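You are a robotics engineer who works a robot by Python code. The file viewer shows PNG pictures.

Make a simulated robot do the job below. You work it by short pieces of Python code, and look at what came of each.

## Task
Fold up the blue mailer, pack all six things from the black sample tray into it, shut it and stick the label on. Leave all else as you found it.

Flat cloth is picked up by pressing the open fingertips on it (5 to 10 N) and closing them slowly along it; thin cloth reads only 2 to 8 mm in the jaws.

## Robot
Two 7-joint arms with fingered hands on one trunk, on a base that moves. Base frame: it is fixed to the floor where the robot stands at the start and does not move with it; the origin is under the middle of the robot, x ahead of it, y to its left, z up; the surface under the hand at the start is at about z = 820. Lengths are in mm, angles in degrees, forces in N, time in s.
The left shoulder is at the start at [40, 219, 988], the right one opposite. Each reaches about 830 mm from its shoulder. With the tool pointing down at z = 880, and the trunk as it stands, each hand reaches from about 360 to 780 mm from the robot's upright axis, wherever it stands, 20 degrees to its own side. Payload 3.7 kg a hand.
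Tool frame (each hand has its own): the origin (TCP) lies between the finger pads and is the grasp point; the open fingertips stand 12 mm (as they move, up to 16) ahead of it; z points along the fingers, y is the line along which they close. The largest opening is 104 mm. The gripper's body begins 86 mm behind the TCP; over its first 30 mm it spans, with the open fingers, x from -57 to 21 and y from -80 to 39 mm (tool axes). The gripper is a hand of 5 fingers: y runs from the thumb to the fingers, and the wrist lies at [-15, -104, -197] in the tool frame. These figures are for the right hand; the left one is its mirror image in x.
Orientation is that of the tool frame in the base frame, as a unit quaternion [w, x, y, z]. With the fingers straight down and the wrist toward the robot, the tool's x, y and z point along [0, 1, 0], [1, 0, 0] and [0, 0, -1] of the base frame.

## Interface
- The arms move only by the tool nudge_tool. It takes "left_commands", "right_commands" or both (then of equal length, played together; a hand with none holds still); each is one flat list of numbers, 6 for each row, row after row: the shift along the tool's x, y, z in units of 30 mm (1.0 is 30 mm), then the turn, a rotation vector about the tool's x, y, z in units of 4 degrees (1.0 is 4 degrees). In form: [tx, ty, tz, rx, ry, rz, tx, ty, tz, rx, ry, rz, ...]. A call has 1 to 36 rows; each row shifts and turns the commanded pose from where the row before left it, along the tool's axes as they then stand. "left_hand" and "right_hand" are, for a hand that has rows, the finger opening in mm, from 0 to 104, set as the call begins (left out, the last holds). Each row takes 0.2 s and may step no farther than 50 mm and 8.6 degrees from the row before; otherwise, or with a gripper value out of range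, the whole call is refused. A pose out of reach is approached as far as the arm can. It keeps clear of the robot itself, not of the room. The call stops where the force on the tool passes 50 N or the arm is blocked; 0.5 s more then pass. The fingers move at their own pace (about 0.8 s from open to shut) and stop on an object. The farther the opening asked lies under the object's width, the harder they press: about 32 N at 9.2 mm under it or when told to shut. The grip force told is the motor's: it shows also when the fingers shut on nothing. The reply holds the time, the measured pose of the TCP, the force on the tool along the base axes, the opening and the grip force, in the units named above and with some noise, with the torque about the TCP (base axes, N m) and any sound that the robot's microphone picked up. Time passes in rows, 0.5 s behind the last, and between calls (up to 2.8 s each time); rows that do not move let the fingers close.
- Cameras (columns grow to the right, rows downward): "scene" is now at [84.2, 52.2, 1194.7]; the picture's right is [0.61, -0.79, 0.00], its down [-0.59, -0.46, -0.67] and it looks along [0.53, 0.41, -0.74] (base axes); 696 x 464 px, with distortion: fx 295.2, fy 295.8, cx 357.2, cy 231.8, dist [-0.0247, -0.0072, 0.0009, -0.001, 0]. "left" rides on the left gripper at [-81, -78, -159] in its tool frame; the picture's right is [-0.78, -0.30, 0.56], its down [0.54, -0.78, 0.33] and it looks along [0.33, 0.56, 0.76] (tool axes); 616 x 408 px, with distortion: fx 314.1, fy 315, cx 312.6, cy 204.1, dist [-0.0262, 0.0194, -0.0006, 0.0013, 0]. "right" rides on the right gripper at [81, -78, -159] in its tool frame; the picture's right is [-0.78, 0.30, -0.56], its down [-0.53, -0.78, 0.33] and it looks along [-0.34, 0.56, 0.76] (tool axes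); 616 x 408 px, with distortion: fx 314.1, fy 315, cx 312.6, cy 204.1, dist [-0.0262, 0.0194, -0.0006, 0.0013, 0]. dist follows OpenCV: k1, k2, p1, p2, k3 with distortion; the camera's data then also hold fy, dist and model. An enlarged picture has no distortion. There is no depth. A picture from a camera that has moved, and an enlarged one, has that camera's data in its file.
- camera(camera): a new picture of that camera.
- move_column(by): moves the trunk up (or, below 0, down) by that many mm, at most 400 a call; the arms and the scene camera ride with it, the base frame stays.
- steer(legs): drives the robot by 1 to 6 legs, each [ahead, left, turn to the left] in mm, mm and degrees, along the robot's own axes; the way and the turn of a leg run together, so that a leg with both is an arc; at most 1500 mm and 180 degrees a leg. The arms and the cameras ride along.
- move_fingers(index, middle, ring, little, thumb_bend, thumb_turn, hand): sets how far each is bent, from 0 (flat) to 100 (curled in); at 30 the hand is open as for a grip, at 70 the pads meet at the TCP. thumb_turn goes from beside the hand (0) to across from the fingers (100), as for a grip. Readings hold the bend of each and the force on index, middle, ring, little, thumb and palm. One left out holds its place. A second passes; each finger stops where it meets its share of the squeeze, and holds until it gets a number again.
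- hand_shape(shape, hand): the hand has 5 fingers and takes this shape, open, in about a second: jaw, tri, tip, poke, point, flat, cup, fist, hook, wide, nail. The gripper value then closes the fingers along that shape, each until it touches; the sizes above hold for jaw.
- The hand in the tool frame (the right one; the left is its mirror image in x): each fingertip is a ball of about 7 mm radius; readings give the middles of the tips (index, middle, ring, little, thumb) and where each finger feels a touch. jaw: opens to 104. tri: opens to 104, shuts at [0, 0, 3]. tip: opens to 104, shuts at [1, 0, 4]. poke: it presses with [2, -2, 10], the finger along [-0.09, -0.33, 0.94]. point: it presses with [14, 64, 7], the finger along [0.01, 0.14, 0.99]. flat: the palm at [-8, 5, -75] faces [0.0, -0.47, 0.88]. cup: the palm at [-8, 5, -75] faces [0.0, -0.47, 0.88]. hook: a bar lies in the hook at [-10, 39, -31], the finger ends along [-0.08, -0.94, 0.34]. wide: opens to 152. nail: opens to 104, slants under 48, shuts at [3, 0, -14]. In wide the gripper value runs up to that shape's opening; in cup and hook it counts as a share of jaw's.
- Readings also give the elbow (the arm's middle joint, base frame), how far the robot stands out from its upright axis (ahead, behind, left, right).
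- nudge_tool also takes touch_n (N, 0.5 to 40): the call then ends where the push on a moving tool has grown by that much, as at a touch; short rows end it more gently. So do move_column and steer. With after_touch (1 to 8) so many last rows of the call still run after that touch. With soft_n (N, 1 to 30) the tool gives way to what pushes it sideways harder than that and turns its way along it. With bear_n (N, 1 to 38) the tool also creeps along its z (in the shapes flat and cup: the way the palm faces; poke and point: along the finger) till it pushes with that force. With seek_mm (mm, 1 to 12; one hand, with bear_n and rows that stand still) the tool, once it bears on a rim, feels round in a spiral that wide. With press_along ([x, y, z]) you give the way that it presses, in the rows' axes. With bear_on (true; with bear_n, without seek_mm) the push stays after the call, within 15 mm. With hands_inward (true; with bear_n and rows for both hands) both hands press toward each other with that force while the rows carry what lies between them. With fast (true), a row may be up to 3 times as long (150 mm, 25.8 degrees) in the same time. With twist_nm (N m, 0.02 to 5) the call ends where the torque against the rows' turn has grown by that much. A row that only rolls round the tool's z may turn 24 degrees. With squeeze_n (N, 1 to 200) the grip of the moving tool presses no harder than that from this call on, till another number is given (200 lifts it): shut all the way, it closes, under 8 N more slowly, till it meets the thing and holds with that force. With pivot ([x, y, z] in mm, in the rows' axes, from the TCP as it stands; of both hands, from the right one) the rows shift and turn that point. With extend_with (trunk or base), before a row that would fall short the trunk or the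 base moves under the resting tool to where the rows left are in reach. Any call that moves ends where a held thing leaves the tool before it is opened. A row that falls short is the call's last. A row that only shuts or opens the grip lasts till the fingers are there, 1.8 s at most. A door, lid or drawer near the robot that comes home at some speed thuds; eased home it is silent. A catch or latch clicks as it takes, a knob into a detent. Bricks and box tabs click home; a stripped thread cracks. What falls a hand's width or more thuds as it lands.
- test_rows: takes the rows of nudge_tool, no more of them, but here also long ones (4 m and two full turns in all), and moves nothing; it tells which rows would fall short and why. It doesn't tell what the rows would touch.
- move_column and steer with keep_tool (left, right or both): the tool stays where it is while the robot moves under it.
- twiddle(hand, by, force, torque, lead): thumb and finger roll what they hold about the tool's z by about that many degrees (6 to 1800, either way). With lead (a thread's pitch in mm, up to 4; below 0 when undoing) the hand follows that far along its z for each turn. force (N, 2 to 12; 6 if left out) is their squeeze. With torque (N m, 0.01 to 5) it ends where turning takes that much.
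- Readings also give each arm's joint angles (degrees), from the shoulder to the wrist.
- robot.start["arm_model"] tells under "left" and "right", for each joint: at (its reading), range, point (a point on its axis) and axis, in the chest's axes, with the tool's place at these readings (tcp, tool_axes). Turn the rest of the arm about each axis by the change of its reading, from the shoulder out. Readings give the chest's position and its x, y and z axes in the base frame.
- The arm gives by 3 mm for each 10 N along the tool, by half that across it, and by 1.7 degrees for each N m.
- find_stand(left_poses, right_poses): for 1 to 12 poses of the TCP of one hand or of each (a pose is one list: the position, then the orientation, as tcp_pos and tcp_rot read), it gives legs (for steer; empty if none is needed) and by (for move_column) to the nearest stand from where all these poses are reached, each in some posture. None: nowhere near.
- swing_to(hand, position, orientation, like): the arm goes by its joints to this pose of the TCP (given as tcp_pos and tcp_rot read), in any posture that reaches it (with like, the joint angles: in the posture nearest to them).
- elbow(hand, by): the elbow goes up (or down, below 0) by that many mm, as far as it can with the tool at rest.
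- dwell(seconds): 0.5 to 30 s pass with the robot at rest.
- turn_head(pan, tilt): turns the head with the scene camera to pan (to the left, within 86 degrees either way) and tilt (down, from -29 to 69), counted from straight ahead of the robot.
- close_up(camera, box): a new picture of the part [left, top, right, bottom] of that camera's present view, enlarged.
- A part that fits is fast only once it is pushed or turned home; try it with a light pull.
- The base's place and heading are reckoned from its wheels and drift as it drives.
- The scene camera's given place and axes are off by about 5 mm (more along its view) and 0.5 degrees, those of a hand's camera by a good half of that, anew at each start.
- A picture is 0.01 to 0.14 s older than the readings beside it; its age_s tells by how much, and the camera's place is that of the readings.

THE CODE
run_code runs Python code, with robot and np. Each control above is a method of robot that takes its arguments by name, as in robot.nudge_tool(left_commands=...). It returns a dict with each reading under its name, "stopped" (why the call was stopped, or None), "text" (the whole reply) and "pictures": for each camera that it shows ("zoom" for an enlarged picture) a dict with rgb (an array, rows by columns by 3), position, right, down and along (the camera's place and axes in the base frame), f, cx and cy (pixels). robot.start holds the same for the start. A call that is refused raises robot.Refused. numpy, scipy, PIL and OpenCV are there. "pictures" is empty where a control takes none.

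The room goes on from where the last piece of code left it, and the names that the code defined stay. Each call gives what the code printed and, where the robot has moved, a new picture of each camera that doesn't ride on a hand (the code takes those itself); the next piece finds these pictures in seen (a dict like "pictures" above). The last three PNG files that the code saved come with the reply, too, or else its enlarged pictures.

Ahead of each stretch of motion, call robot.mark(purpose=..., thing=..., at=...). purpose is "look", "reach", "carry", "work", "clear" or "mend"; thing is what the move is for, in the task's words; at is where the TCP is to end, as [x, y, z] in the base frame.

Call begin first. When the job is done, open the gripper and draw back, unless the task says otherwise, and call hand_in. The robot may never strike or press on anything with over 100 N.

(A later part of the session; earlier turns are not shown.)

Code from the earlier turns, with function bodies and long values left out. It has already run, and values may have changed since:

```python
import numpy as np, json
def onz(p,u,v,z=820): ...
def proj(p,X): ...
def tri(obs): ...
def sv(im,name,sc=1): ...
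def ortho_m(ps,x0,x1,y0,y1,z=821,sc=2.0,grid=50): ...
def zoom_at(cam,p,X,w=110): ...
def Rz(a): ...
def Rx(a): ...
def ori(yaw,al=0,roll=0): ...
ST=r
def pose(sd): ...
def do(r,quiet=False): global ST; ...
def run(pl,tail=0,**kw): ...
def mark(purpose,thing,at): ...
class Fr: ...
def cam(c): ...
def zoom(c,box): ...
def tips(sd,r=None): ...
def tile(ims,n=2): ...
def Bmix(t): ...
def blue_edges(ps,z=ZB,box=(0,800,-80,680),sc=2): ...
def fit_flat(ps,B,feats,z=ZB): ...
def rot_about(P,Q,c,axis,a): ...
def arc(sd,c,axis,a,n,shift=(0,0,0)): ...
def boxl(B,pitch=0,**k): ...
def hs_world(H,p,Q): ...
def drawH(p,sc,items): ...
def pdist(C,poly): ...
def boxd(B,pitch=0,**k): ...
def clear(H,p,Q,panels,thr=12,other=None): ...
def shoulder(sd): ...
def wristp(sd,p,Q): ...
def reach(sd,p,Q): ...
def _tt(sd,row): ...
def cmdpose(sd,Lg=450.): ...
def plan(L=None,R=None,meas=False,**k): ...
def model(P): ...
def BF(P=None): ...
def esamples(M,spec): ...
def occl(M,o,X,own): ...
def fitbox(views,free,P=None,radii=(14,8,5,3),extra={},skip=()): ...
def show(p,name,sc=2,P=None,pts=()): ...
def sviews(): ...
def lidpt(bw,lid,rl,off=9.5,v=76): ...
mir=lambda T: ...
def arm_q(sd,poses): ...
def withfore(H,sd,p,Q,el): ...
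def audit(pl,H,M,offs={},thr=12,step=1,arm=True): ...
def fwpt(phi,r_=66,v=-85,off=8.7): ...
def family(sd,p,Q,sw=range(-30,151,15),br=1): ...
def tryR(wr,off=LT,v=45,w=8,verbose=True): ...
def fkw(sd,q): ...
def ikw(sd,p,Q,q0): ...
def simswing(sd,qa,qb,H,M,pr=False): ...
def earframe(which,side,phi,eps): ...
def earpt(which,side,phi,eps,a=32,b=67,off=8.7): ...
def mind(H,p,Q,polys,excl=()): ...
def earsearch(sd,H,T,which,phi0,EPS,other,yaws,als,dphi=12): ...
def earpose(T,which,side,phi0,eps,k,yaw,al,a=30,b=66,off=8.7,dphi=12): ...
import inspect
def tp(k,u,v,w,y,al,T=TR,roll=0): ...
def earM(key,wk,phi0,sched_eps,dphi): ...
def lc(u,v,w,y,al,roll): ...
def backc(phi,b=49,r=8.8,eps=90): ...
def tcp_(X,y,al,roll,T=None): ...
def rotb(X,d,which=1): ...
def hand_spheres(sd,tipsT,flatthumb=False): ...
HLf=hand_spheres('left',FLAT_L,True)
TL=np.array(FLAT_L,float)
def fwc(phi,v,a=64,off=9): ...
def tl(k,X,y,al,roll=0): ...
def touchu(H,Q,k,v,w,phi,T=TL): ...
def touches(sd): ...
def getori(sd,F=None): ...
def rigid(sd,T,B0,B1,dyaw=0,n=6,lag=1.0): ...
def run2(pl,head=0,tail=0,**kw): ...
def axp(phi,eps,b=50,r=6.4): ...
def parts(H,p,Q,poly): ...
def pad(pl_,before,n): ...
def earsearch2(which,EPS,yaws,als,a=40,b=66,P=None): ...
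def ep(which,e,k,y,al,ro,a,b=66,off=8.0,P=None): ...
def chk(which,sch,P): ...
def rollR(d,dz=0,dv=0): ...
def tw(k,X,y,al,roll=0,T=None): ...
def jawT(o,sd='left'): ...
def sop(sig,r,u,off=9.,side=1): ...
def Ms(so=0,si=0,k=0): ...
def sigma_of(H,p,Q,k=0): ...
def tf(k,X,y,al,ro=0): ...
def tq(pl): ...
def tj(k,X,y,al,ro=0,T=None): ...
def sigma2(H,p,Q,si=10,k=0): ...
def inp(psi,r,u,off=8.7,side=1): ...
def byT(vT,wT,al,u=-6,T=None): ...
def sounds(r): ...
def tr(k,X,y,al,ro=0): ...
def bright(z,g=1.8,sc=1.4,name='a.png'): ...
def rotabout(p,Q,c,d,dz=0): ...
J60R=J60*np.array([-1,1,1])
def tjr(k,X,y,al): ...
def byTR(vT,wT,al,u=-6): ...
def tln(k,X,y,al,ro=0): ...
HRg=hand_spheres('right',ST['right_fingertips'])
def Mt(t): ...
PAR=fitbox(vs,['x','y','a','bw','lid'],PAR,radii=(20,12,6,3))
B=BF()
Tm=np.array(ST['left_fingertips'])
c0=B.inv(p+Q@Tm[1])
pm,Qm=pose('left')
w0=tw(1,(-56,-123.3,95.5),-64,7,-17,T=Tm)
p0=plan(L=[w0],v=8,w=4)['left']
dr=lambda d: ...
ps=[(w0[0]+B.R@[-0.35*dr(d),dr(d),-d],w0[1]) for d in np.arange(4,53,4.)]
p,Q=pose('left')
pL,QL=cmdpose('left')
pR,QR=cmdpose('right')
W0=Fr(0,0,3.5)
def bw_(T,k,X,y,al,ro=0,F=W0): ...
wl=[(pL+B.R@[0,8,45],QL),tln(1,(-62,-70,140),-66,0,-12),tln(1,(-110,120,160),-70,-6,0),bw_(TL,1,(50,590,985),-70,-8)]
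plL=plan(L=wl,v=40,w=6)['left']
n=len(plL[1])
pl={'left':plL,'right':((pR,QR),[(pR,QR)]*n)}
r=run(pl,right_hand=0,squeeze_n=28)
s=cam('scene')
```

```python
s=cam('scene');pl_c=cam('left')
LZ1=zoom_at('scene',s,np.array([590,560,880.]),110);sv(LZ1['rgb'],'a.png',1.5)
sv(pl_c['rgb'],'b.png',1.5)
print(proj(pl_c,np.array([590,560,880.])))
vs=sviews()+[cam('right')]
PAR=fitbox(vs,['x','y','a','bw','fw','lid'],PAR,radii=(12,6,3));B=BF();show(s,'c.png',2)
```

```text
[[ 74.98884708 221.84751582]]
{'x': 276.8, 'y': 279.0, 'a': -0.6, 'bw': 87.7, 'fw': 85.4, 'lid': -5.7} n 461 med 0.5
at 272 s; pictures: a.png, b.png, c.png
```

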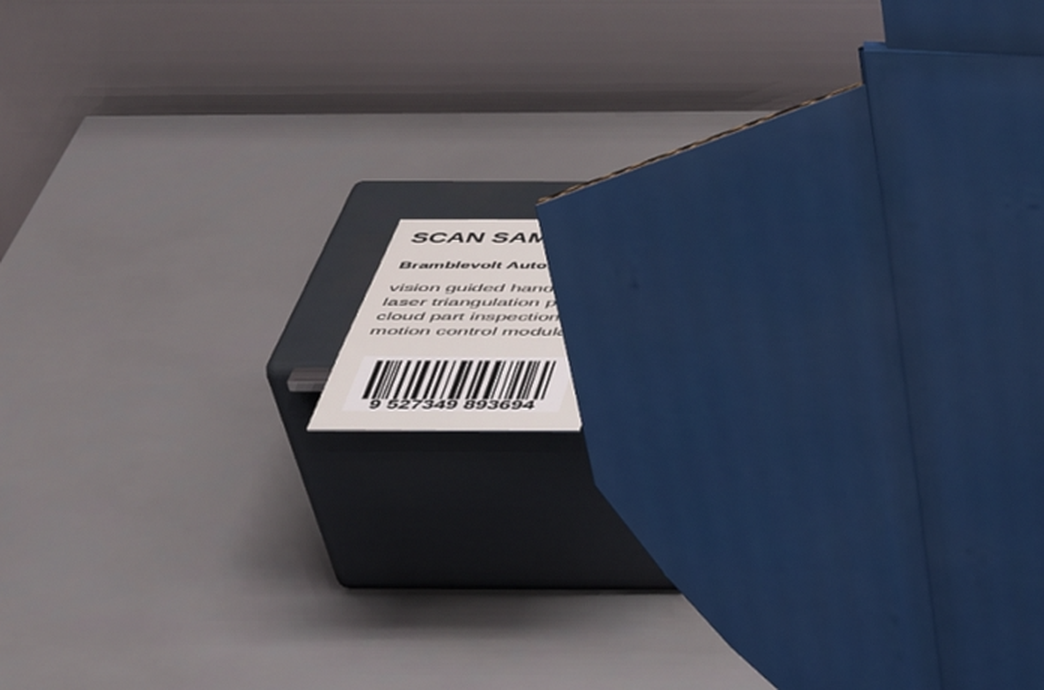

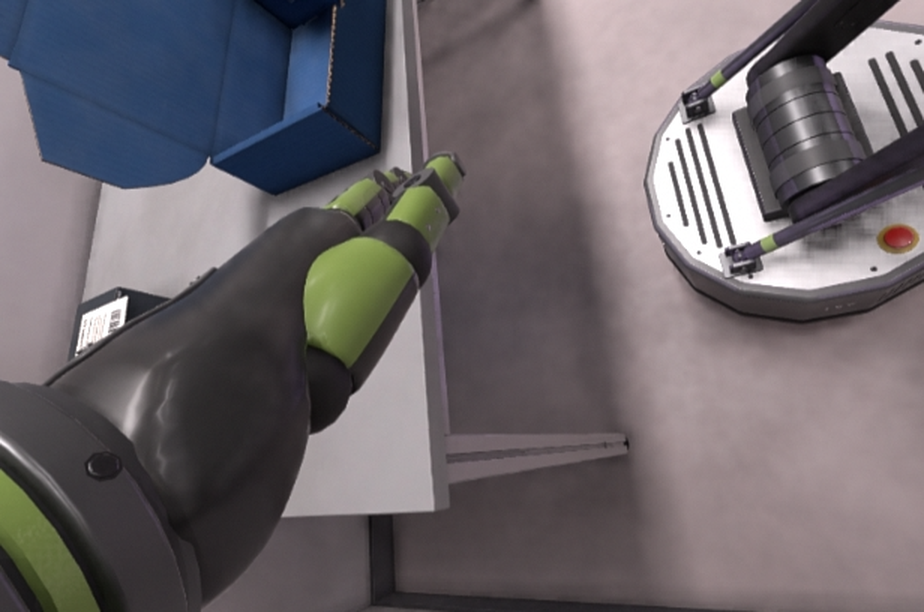

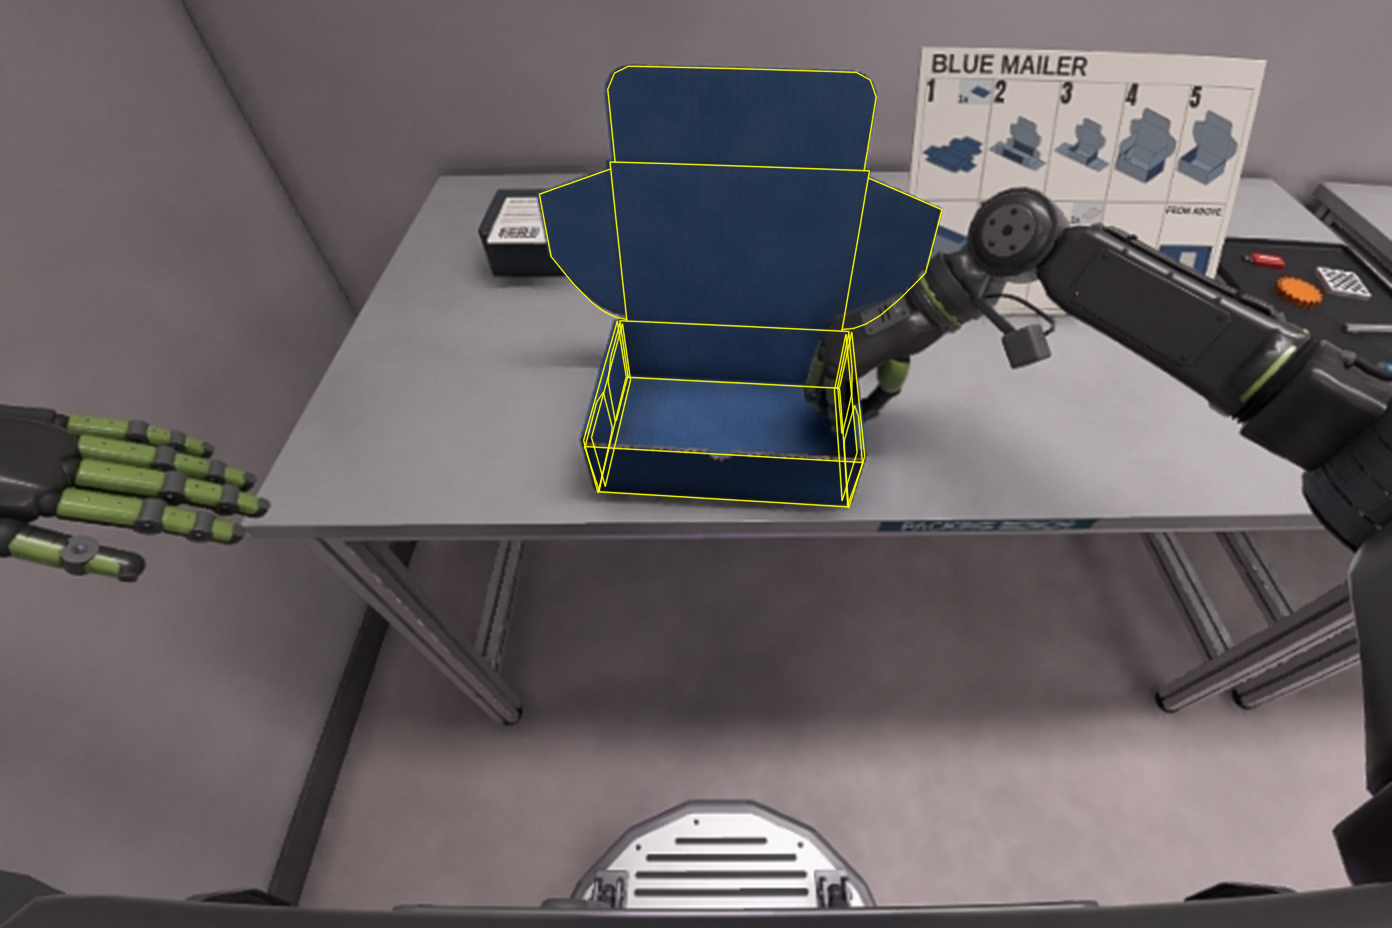

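```python
LZ2=zoom('left',[40,180,130,245]);sv(LZ2['rgb'],'a.png',1.5);print(LZ2['rgb'].shape,LZ1['rgb'].shape)
```

```text
(411, 616, 3) (460, 696, 3)
at 272 s; pictures: a.png
```

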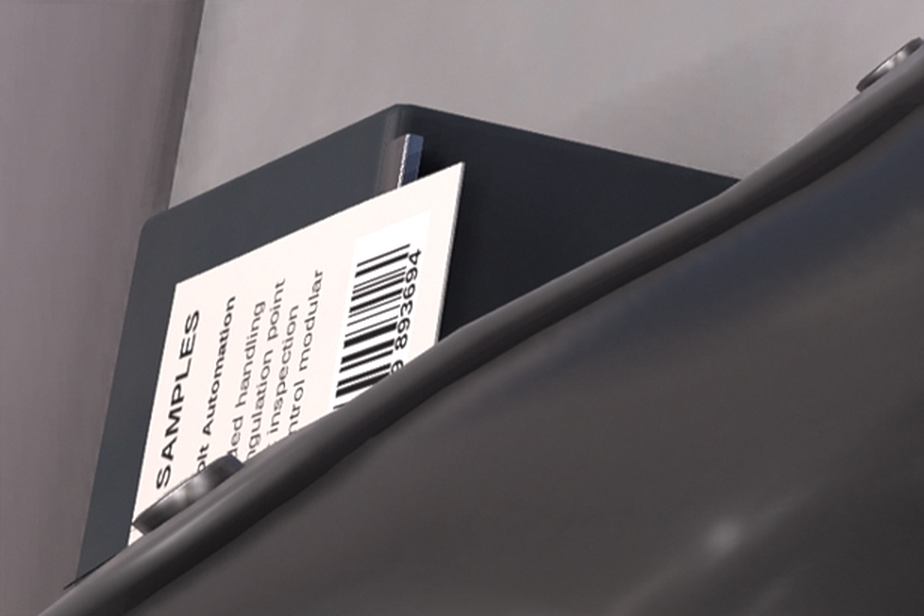

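```python
print(tri([(LZ1,546/1.5,399/1.5),(LZ2,411/1.5,245/1.5)]));print(tri([(LZ1,555/1.5,361/1.5),(LZ2,357/1.5,263/1.5)]))
for z in(890,895):
    print(z,'FL',onz(LZ1,307/1.5,430/1.5,z).round(),'BL',onz(LZ1,401/1.5,220/1.5,z).round(),'FR',onz(LZ2,462/1.5,163/1.5,z).round(),'BR',onz(LZ2,176/1.5,283/1.5,z).round(),'plateL',onz(LZ1,288/1.5,381/1.5,z).round(),'plateR',onz(LZ2,410/1.5,134/1.5,z).round())
print('base FL',onz(LZ1,341/1.5,586/1.5,820).round())
```

```text
(array([541.02212924, 539.694354  , 895.62764186]), [0.8376723411255887, 0.8376723411256787])
(array([557.82074829, 540.92742058, 897.35667404]), [0.7950055709305409, 0.7950055709303261])
890 FL [529. 606. 890.] BL [646. 613. 890.] FR [542. 522. 890.] BR [662. 527. 890.] plateL [554. 619. 890.] plateR [566. 511. 890.]
895 FL [521. 602. 895.] BL [636. 609. 895.] FR [530. 525. 895.] BR [647. 530. 895.] plateL [545. 615. 895.] plateR [554. 515. 895.]
base FL [556. 626. 820.]
at 272 s; pictures: none, as the robot has not moved
```

```python
pR,QR=pose('right');mark('carry','blue mailer',pR+W0.R@np.array([22,-520,0.]))
r=do(robot.steer(legs=[[22,-520,0]]));print(sounds(r),r['robot x, y, heading'],touches('right'))
```

```text
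t 275.9 stopped: None
  l [57.4, 153.6, 980.6] F [-0.3, -0.1, -0.6] open 96.1 ff [0.0, 0.1, 0.0, 0.0, 0.0, 0.1] q [129, 105, -105, 116, 116, -97, -51]
  r [327.0, -374.6, 860.8] F [0.4, 0.2, -0.2] open 1.9 ff [16.6, 5.0, 2.4, 1.1, 24.5, 0.0] q [74, 40, -75, 82, 108, -70, -56]
[] [-189.6, -274.9, 3.8] [[50.9, -649.4, 35.4], [66.7, -650.4, 40.6], [83.3, -650.4, 41.9], [99.8, -650.4, 53.5], [57.6, -658.6, 38.5]]
at 276 s; pictures: scene
```

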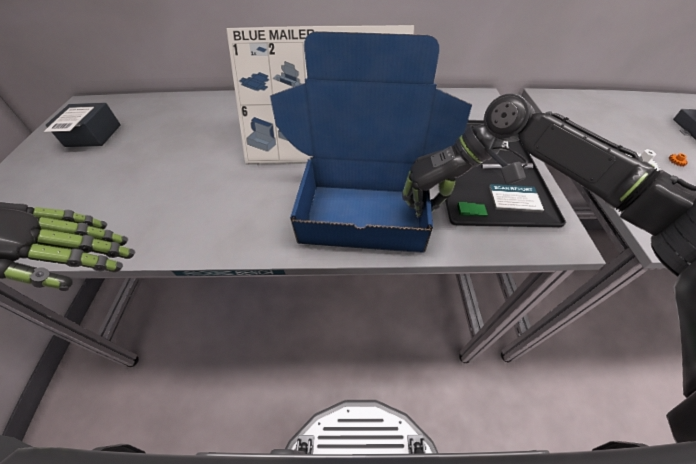

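```python
PAR.update(x=333,y=-252,a=0);s=cam('scene');pr=cam('right');pl_c=cam('left')
vs=sviews()+[pr,pl_c]
PAR=fitbox(vs,['x','y','a','bw','fw','lid'],PAR,radii=(20,12,6,3));B=BF()
TZ0=zoom('scene',[430,110,580,235]);sv(TZ0['rgb'],'a.png',1.6);sv(pr['rgb'],'b.png',1.5);sv(pl_c['rgb'],'c.png',1.5)
for n_,(u,v) in dict(trayFL=(450,224),trayFR=(566,226),trayBR=(505,120),edgeL=(0,272),edgeR=(604,264),legfoot=(464,360),cardL=(245,164)).items(): print(n_,onz(s,u,v,0 if 'foot' in n_ else 820).round())
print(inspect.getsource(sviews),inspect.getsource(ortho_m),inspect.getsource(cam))
```

```text
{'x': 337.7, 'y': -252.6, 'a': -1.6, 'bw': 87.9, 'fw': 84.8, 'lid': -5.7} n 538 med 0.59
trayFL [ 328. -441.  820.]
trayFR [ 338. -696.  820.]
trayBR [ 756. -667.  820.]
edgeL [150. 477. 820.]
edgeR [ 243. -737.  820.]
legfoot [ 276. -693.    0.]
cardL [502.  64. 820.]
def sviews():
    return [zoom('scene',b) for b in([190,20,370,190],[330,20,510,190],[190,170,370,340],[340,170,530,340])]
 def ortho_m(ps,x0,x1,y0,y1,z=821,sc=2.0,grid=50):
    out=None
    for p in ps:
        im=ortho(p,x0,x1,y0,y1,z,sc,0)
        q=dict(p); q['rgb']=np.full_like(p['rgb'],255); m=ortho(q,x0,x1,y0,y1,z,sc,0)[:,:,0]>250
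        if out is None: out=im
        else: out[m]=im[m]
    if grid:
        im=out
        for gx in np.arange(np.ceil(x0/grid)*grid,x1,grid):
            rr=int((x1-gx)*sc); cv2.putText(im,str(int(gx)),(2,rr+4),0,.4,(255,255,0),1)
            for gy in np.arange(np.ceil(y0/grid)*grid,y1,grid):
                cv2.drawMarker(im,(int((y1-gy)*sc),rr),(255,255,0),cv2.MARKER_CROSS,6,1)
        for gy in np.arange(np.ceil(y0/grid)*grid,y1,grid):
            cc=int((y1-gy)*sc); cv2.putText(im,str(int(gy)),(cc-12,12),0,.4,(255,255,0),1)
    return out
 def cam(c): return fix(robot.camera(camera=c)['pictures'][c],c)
at 276 s; pictures: a.png, b.png, c.png
```

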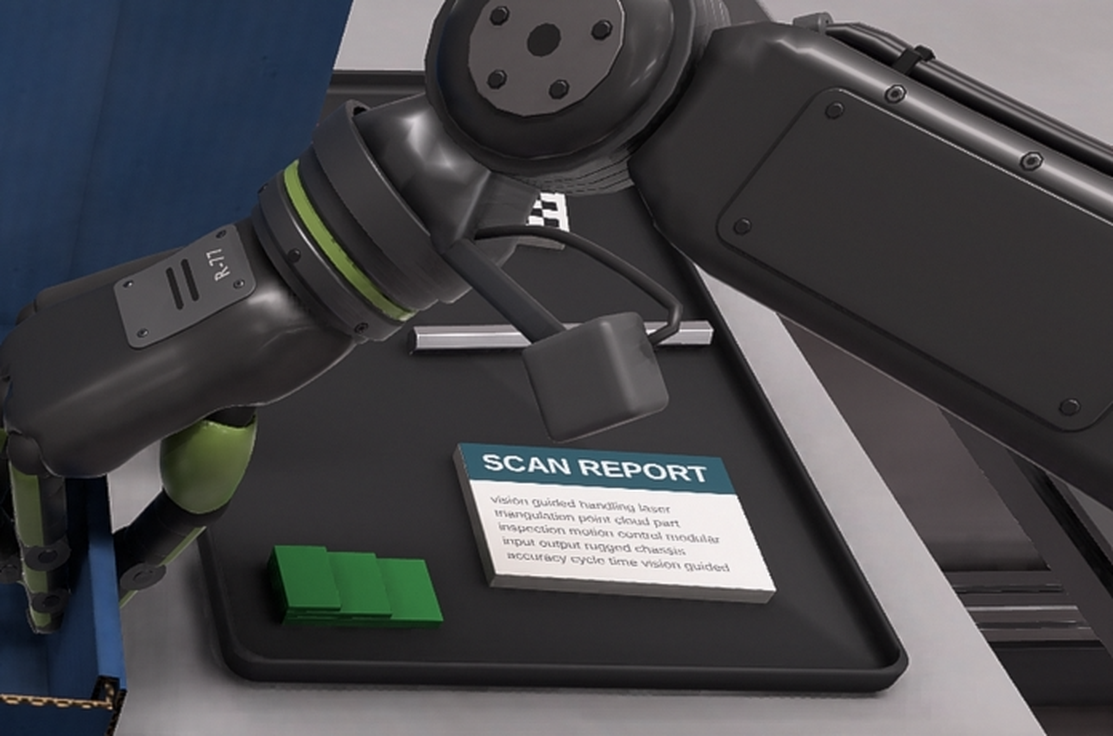

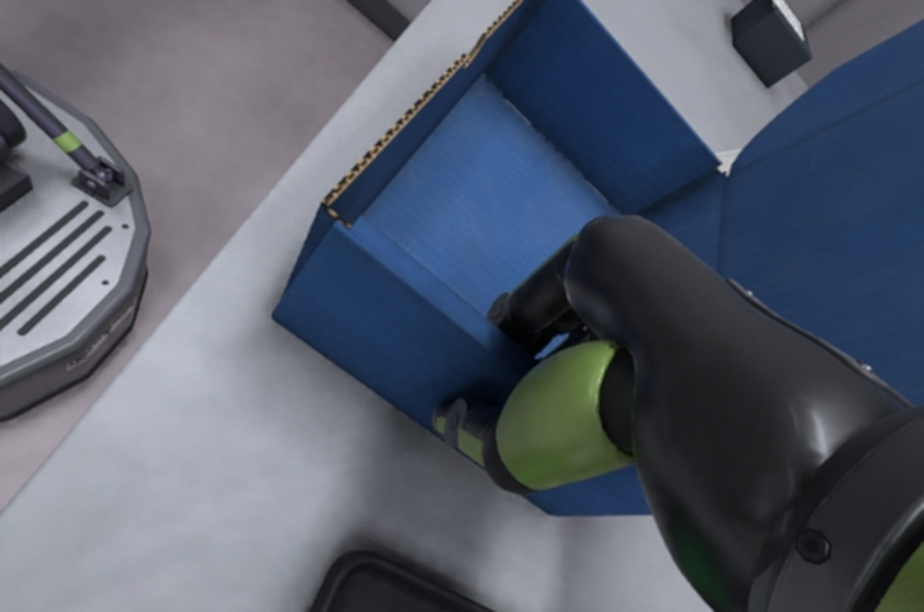

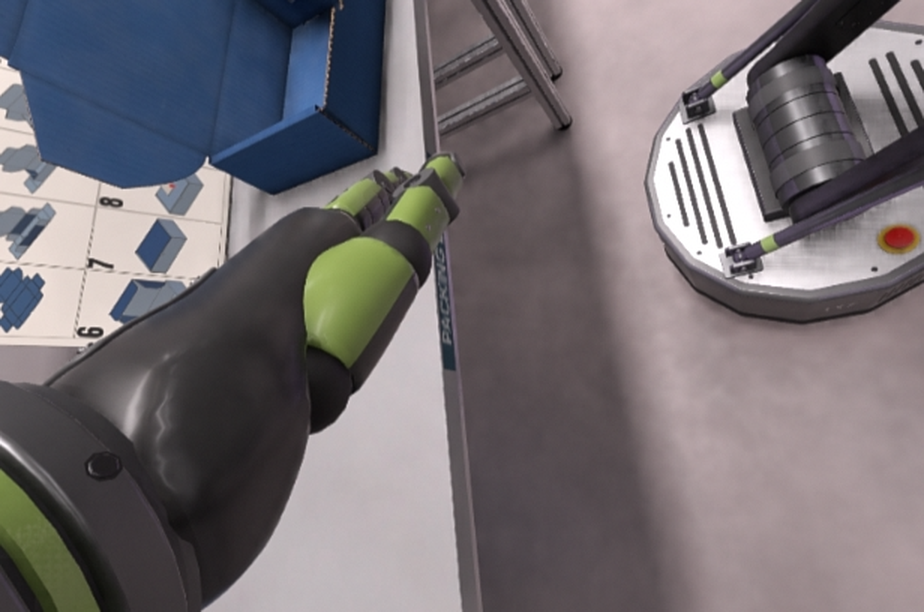

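```python
print(PAR)
p=cam('scene'); sv(p['rgb'],'s.png',2)
```

```text
{'x': 337.6911210473821, 'y': -252.61513578409046, 'a': -1.6146418769358675, 'fw': 84.76735283716255, 'bw': 87.92173995304519, 'lid': -5.6516178712609735, 'tuck': 0, 'fl0': -1.1683639399964043, 'fl1': 0, 'fe0': 90, 'fe1': 90, 'be0': 90, 'be1': 90, 'so0': 90, 'so1': 90, 'si0': 180, 'si1': 180, 'pitch': 0}
at 276 s; pictures: s.png
```

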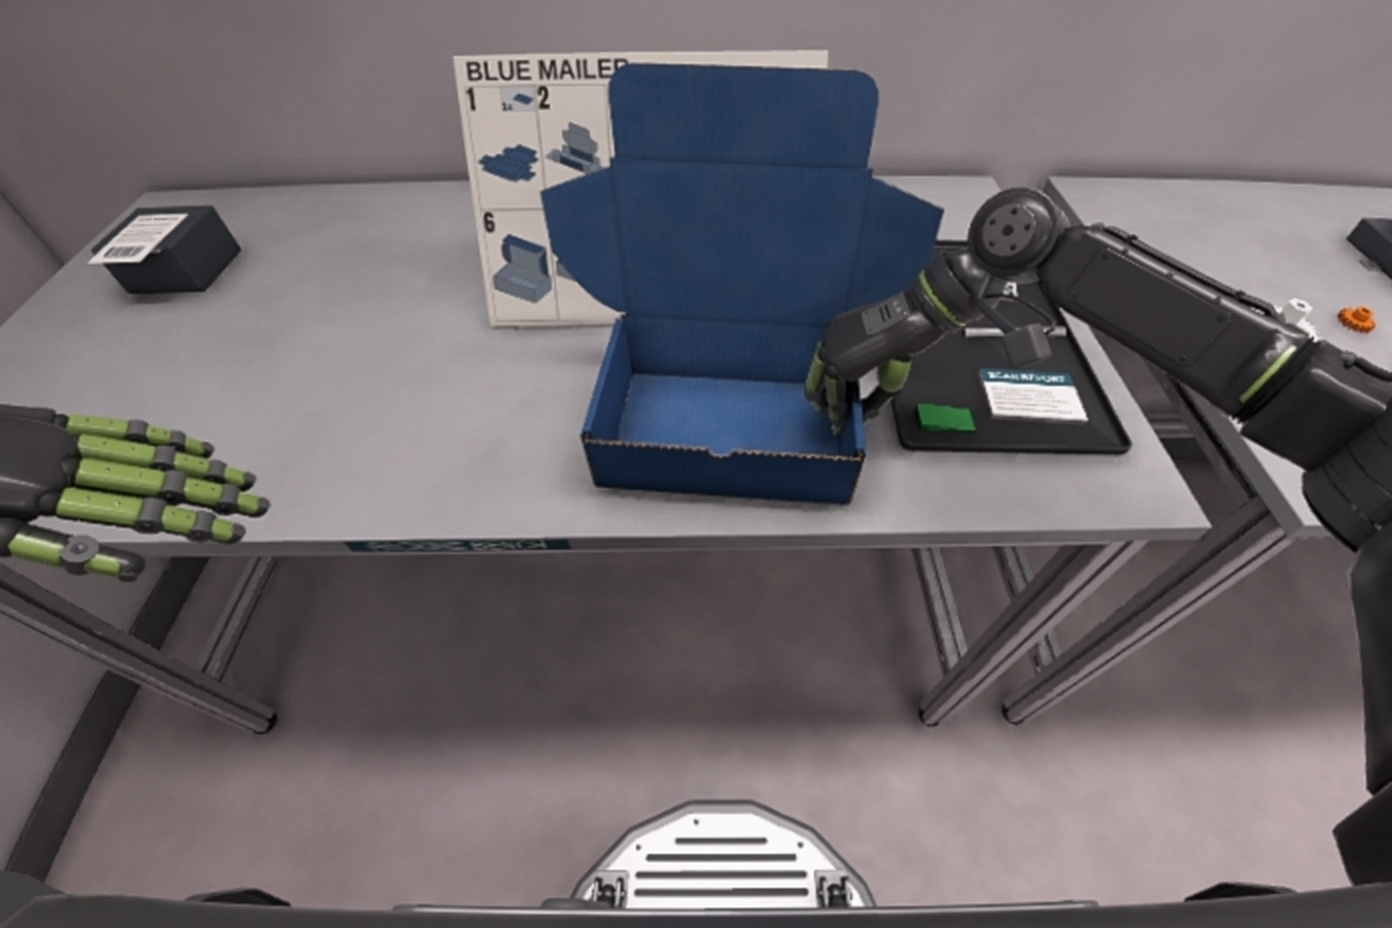

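```python
print(ST.keys() if hasattr(ST,'keys') else ST)
pr=cam('right'); sv(pr['rgb'],'r.png',2)
```

```text
dict_keys(['stopped', 'text', 'clock', 'left_tcp_pos', 'left_tcp_rot', 'left_wrist_force', 'left_moment', 'left_grip_width', 'left_finger_force', 'left_shape', 'left_bend', 'left_finger forces', 'left_fingertips', 'left_joint angles', 'left_elbow', 'right_tcp_pos', 'right_tcp_rot', 'right_wrist_force', 'right_moment', 'right_grip_width', 'right_finger_force', 'right_shape', 'right_bend', 'right_finger forces', 'right_fingertips', 'right_touch', 'right_joint angles', 'right_elbow', 'trunk travel left (down, up)', 'robot x, y, heading', 'stands out', 'chest position', 'chest axes', 'head pan, tilt', 'pictures'])
at 276 s; pictures: r.png
```

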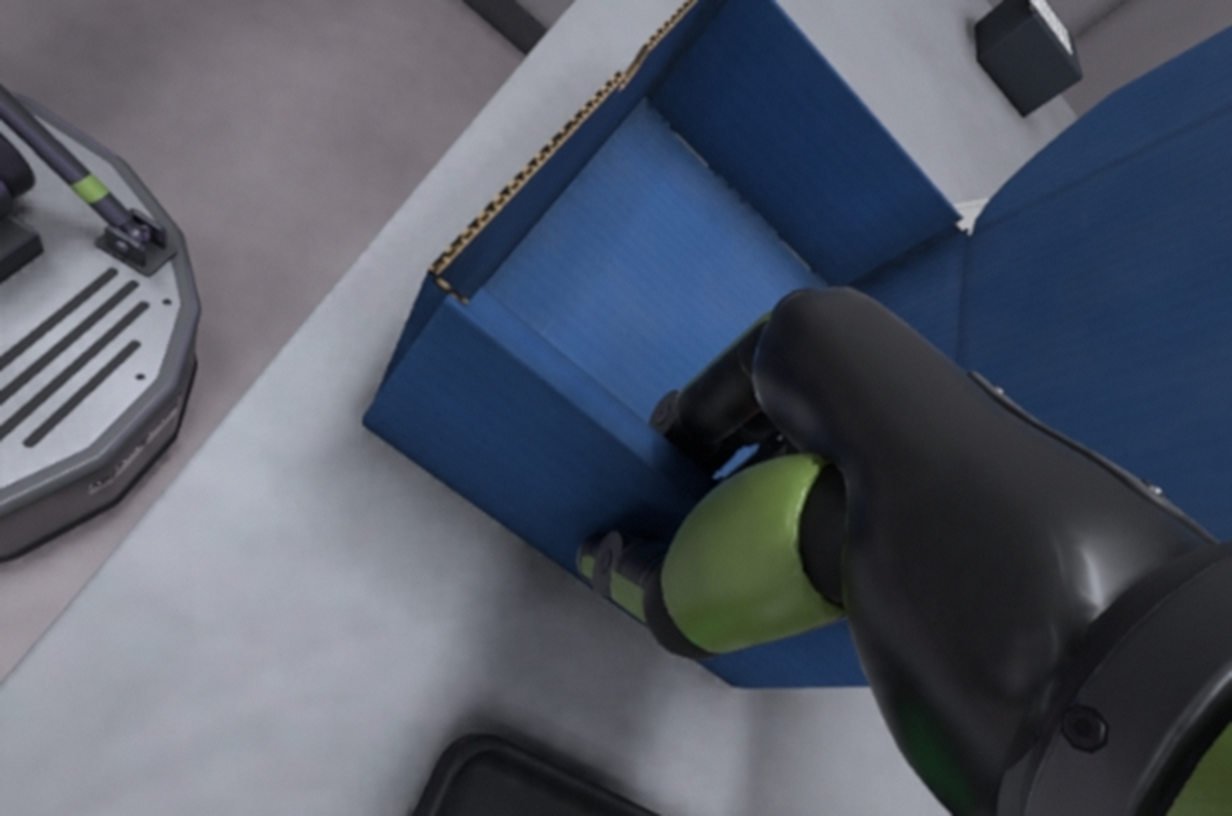

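```python
p=cam('scene')
z1=zoom('scene',[440,165,575,255]); z2=zoom('scene',[445,185,505,225]); z3=zoom('scene',[478,175,553,225])
sv(z1['rgb'],'z1.png',2); sv(z2['rgb'],'z2.png',2); sv(z3['rgb'],'z3.png',2)
print(z1['rgb'].shape,p['position'])
```

```text
(460, 696, 3) [ -90.55191603 -266.7202265  1312.30224031]
at 276 s; pictures: z1.png, z2.png, z3.png
```

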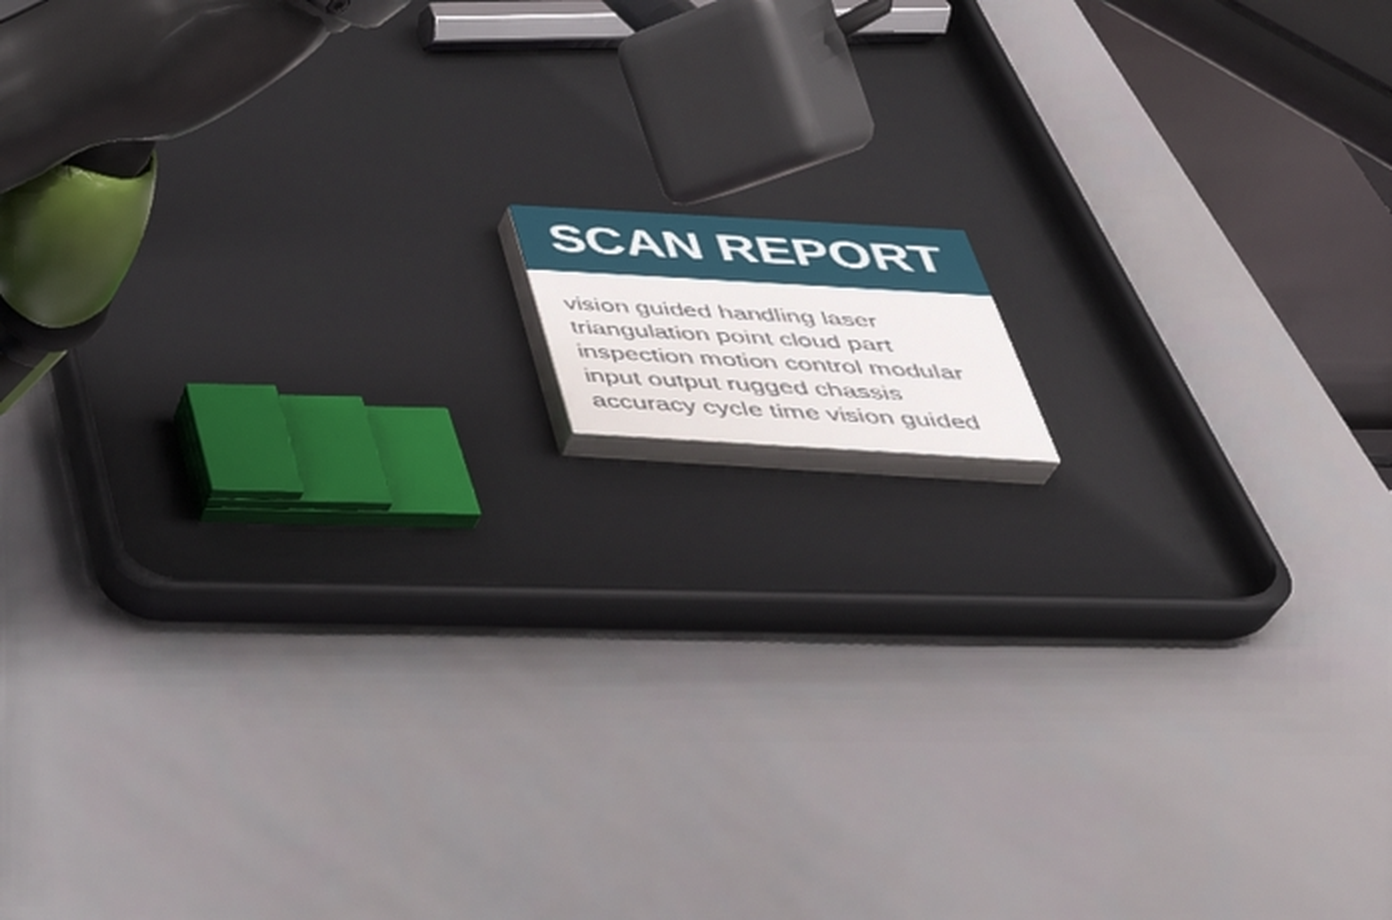

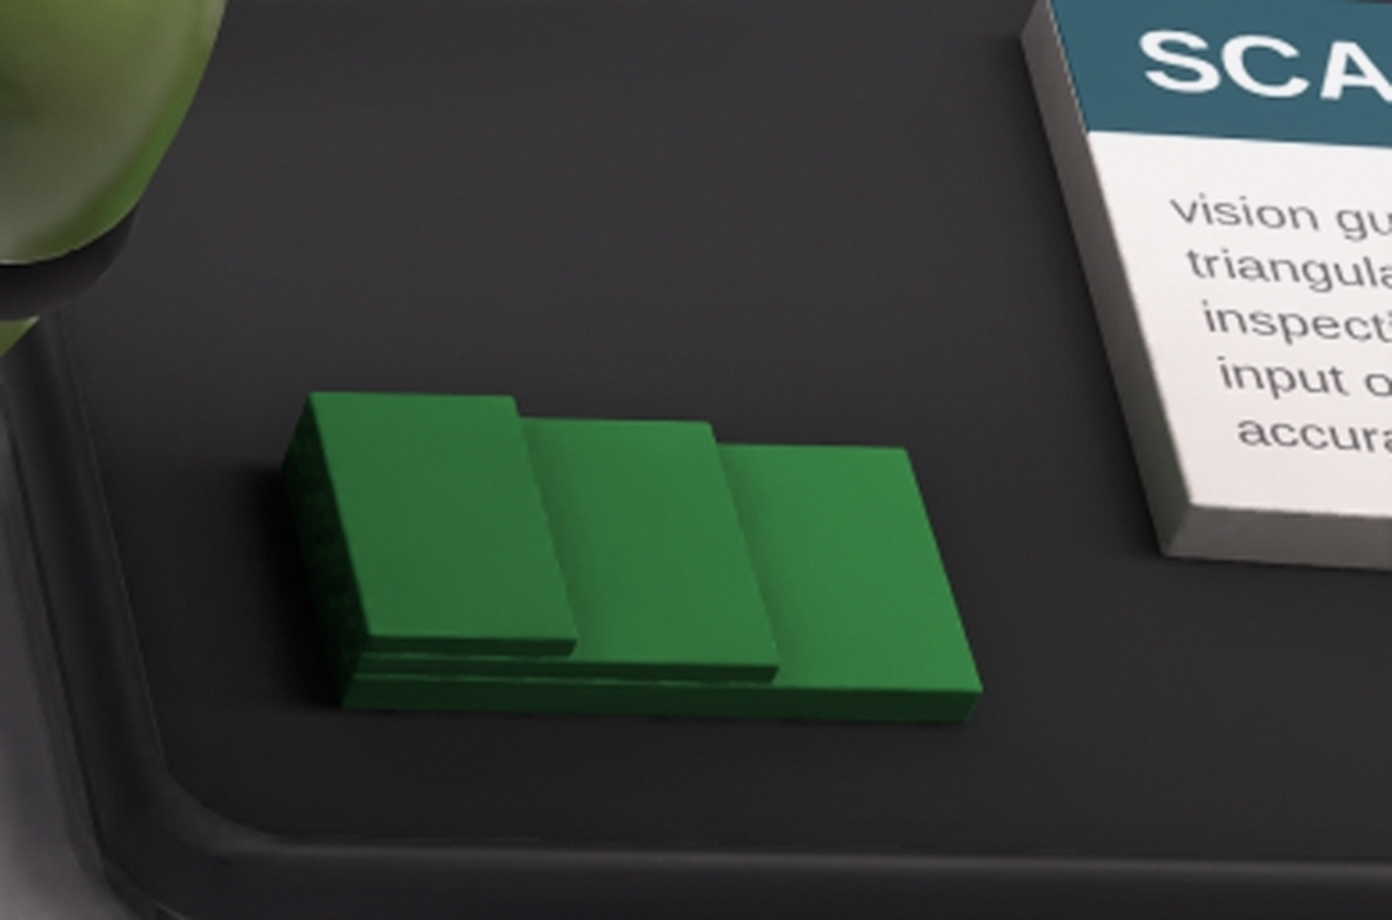

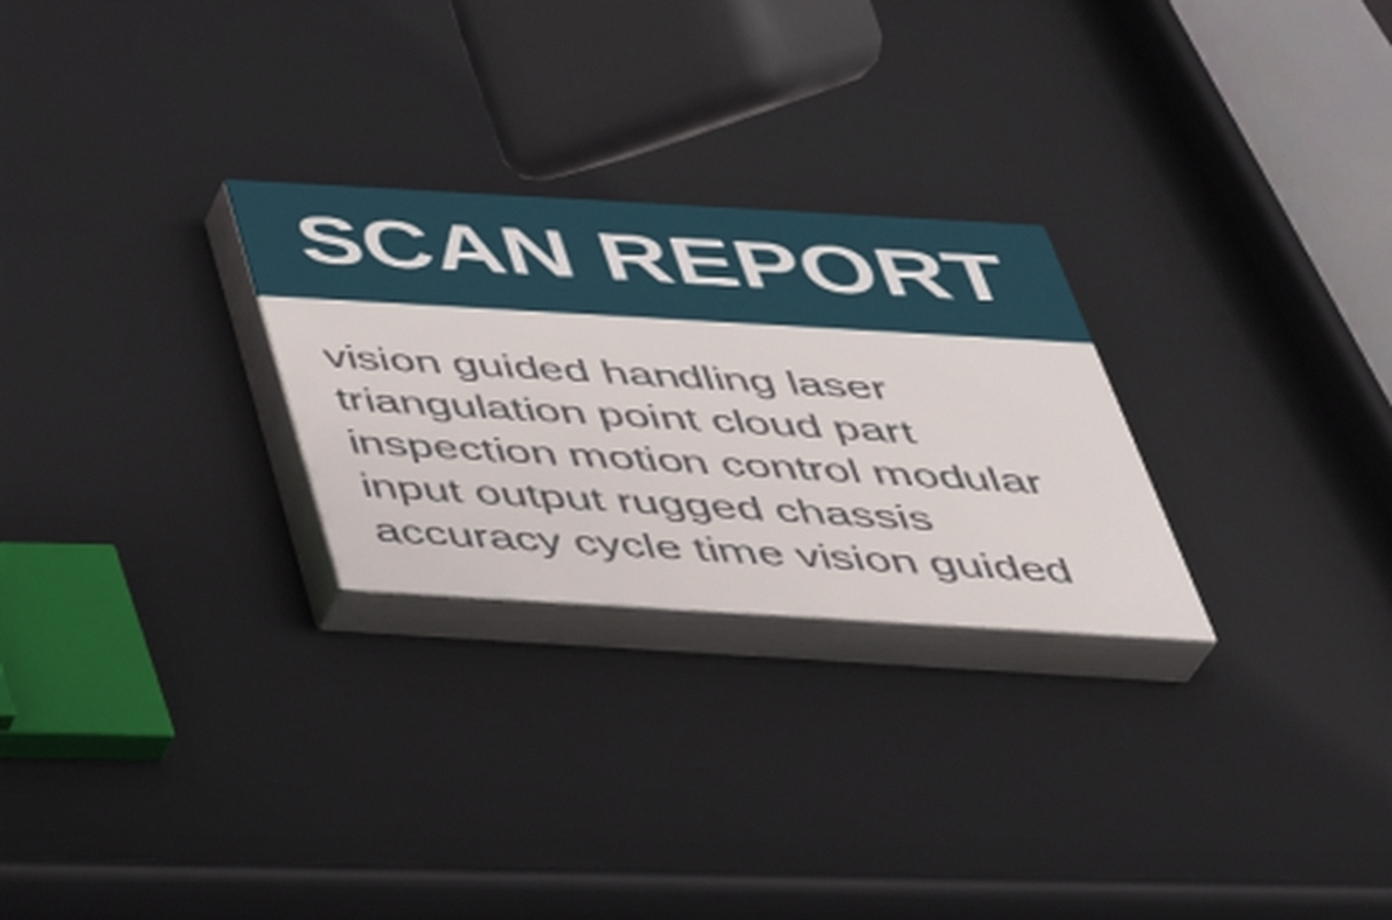

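```python
def hgt(p,ub,ut,zb):
    Xb=onz(p,*ub,zb)
    zs=np.linspace(zb,zb+60,601);e=[np.linalg.norm(proj(p,np.r_[Xb[:2],z])[0]-ut) for z in zs];i=int(np.argmin(e));return np.round(Xb,1),round(zs[i]-zb,1),round(e[i],1)
ZT=823
h=lambda a:(np.array(a)/2.)
print('booklet',hgt(z3,h((321,629)),h((339,589)),ZT),hgt(z3,h((1187,682)),h((1217,640)),ZT),hgt(z3,h((205,221)),h((225,180)),ZT))
bk=np.array([onz(z3,*h(u),ZT+9) for u in((339,589),(1217,640),(1045,226),(225,180))]);print(np.round(bk,1),[round(np.linalg.norm(bk[i]-bk[i-1]),1) for i in range(4)],bk.mean(0))
print('green',hgt(z2,h((343,708)),h((370,635)),ZT),hgt(z2,h((968,720)),h((982,690)),ZT),hgt(z2,h((281,466)),h((311,393)),ZT))
print([np.round(onz(z2,*h(u),ZT+z),1) for u,z in(((370,635),13),((577,639),13),((513,397),13),((311,393),13),((982,690),5),((905,448),5))])
print('rim',[np.round(onz(z1,*h(u),z),1) for u,z in(((200,585),835),((1200,600),835),((200,622),820),((1200,640),820),((200,590),832),((1200,604),832))])
```

```text
booklet (array([ 376. , -548.8,  823. ]), np.float64(7.0), np.float64(1.6)) (array([ 373.2, -653.3,  823. ]), np.float64(7.6), np.float64(0.4)) (array([ 449.8, -550.2,  823. ]), np.float64(7.4), np.float64(0.3))
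[[ 374.3 -547.3  832. ]
 [ 371.9 -652.1  832. ]
 [ 445.2 -654.   832. ]
 [ 447.9 -549.3  832. ]] [np.float64(73.6), np.float64(104.8), np.float64(73.3), np.float64(104.8)] [ 409.83906536 -600.67372865  832.        ]
green (array([ 350.9, -464.9,  823. ]), np.float64(10.4), np.float64(1.3)) (array([ 352.9, -524.7,  823. ]), np.float64(4.3), np.float64(0.7)) (array([ 382.9, -463.7,  823. ]), np.float64(10.5), np.float64(1.0))
[array([ 348.6, -463.6,  836. ]), array([ 349.3, -483.1,  836. ]), array([ 380.9, -482.4,  836. ]), array([ 380.3, -462.8,  836. ]), array([ 352.3, -524.2,  828. ]), array([ 384.1, -523.4,  828. ])]
rim [array([ 322.3, -457.2,  835. ]), array([ 330.4, -665.7,  835. ]), array([ 324.7, -461.6,  820. ]), array([ 332.3, -674.2,  820. ]), array([ 323.5, -458.2,  832. ]), array([ 331.9, -667.8,  832. ])]
at 276 s; pictures: none, as the robot has not moved
```

```python
B=BF();M=model(PAR);print(list(M.keys()))
HR90=hand_spheres('right',jawT(90,'right'))
p0,Q0=cmdpose('right');print(p0,getori('right',Fr(0,0,0)))
x0,y0,h0=ST['robot x, y, heading']
STAND=(-25,-262,-1.6)
F0=Fr(x0,y0,h0,0);F1=Fr(*STAND,0)
hov=np.array([410.5,-601.5,925.]);Qh=ori(-1.4)
pre=F0.p(*F1.inv(hov));Qpre=Rz(h0-STAND[2])@Qh;print(pre)
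pl=plan(R=[(p0+[0,0,55],Q0),(p0+[-8,-18,88],ori(86)),(np.r_[(p0[:2]+pre[:2])/2,950],ori(42)),(pre,Qpre)],v=36,w=7)
audit(pl,{'right':HR90,'left':HLf},M,thr=20)
print(tq(pl))
d=F0.inv(np.array([STAND[0],STAND[1],0]));print(d,STAND[2]-h0)
print(J60R)
```

```text
['floor', 'fw', 'bw', 'lid', 'tuck', 'fe0', 'be0', 'fl0', 'so0', 'si0', 'fe1', 'be1', 'fl1', 'so1', 'si1']
[ 326.96389739 -374.0232114   861.58621128] [94.5  0.9 -0. ]
[ 275.91700796 -571.90911653  925.        ]
0  r [  -7 -122   58] r487  |
1  r [  -7 -122   88] r486  |
2  r [ -11 -131  121] r473  |
3  r [ -17 -146  130] r455  |
4  r [ -19 -159  130] r440  |
5  r [ -22 -171  130] r425  |
6  r [ -24 -183  130] r412  |
7  r [ -25 -196  130] r399  |
8  r [ -28 -209  130] r386  |
9  r [ -31 -224  130] r374  |
10  r [ -34 -240  128] r362  |
11  r [ -38 -257  125] r351  |
12  r [ -42 -275  120] r341  |
13  r [ -46 -295  114] r333  |
14  r [ -51 -312  108] r327  |
15  r [ -53 -321  105] r324  |
right [ 81.  79. -78. 124.  63. -67.  48.]
every row is in reach
[165.093055     1.96295494   0.        ] -5.4
[[  5.9  37.2   3.9]
 [-10.7  37.2   4.3]
 [-26.9  38.5   0. ]
 [-42.5  39.8 -12.1]
 [  0.1 -38.1   2.7]]
at 276 s; pictures: scene
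```

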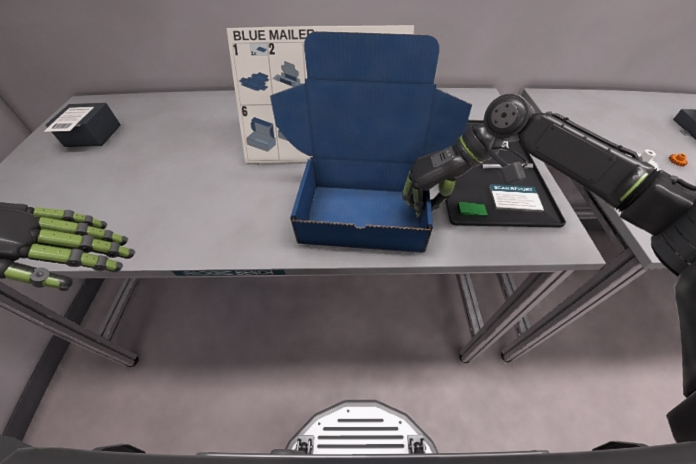

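```python
mark('clear','blue mailer',pre)
r=run2(pl,head=2,right_hand=90)
if not r['stopped']:
    mark('reach','scan report booklet',hov)
    r=do(robot.steer(legs=[[165,10,-5.4]]))
print(ST['robot x, y, heading'],ST['right_joint angles'],ST['right_fingertips'])
ps=cam('scene');pr=cam('right');sv(ps['rgb'],'s.png',2);sv(bright(pr['rgb']) if 0 else pr['rgb'],'r.png',2)
```

```text
t 281.6 stopped: None
  l [57.4, 153.1, 981.7] F [0.3, -0.8, -0.3] open 96.1 ff [0.0, 0.0, 0.0, 0.0, 0.0, 0.0] q [129, 104, -105, 116, 116, -98, -50]
  r [276.2, -572.7, 924.8] F [0.2, -1.3, 0.7] open 89.7 ff [0.0, 0.0, 0.0, 0.0, 0.1, 0.0] q [82, 79, -79, 123, 64, -67, 48]
  # right joints allow a turn about the tool's z of: [130.0, -200.0]
t 283.6 stopped: None
  l [271.6, 140.7, 981.1] F [0.0, -0.5, 0.0] open 96.1 ff [0.0, 0.0, 0.0, 0.0, 0.0, 0.0] q [129, 104, -105, 116, 116, -98, -50]
  r [415.6, -604.7, 924.4] F [1.1, 0.2, 0.3] open 89.7 ff [0.0, 0.0, 0.0, 0.0, 0.0, 0.1] q [82, 79, -79, 123, 64, -67, 48]
[-18.8, -263.2, -2.6] [81.9, 79.2, -78.7, 123.1, 64.2, -67.1, 47.7] [[6.1, 51.9, 4.2], [-11.3, 51.6, 4.0], [-27.9, 52.0, 0.2], [-43.6, 51.9, -15.4], [-0.2, -52.8, 3.4]]
at 284 s; pictures: scene, s.png, r.png
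```

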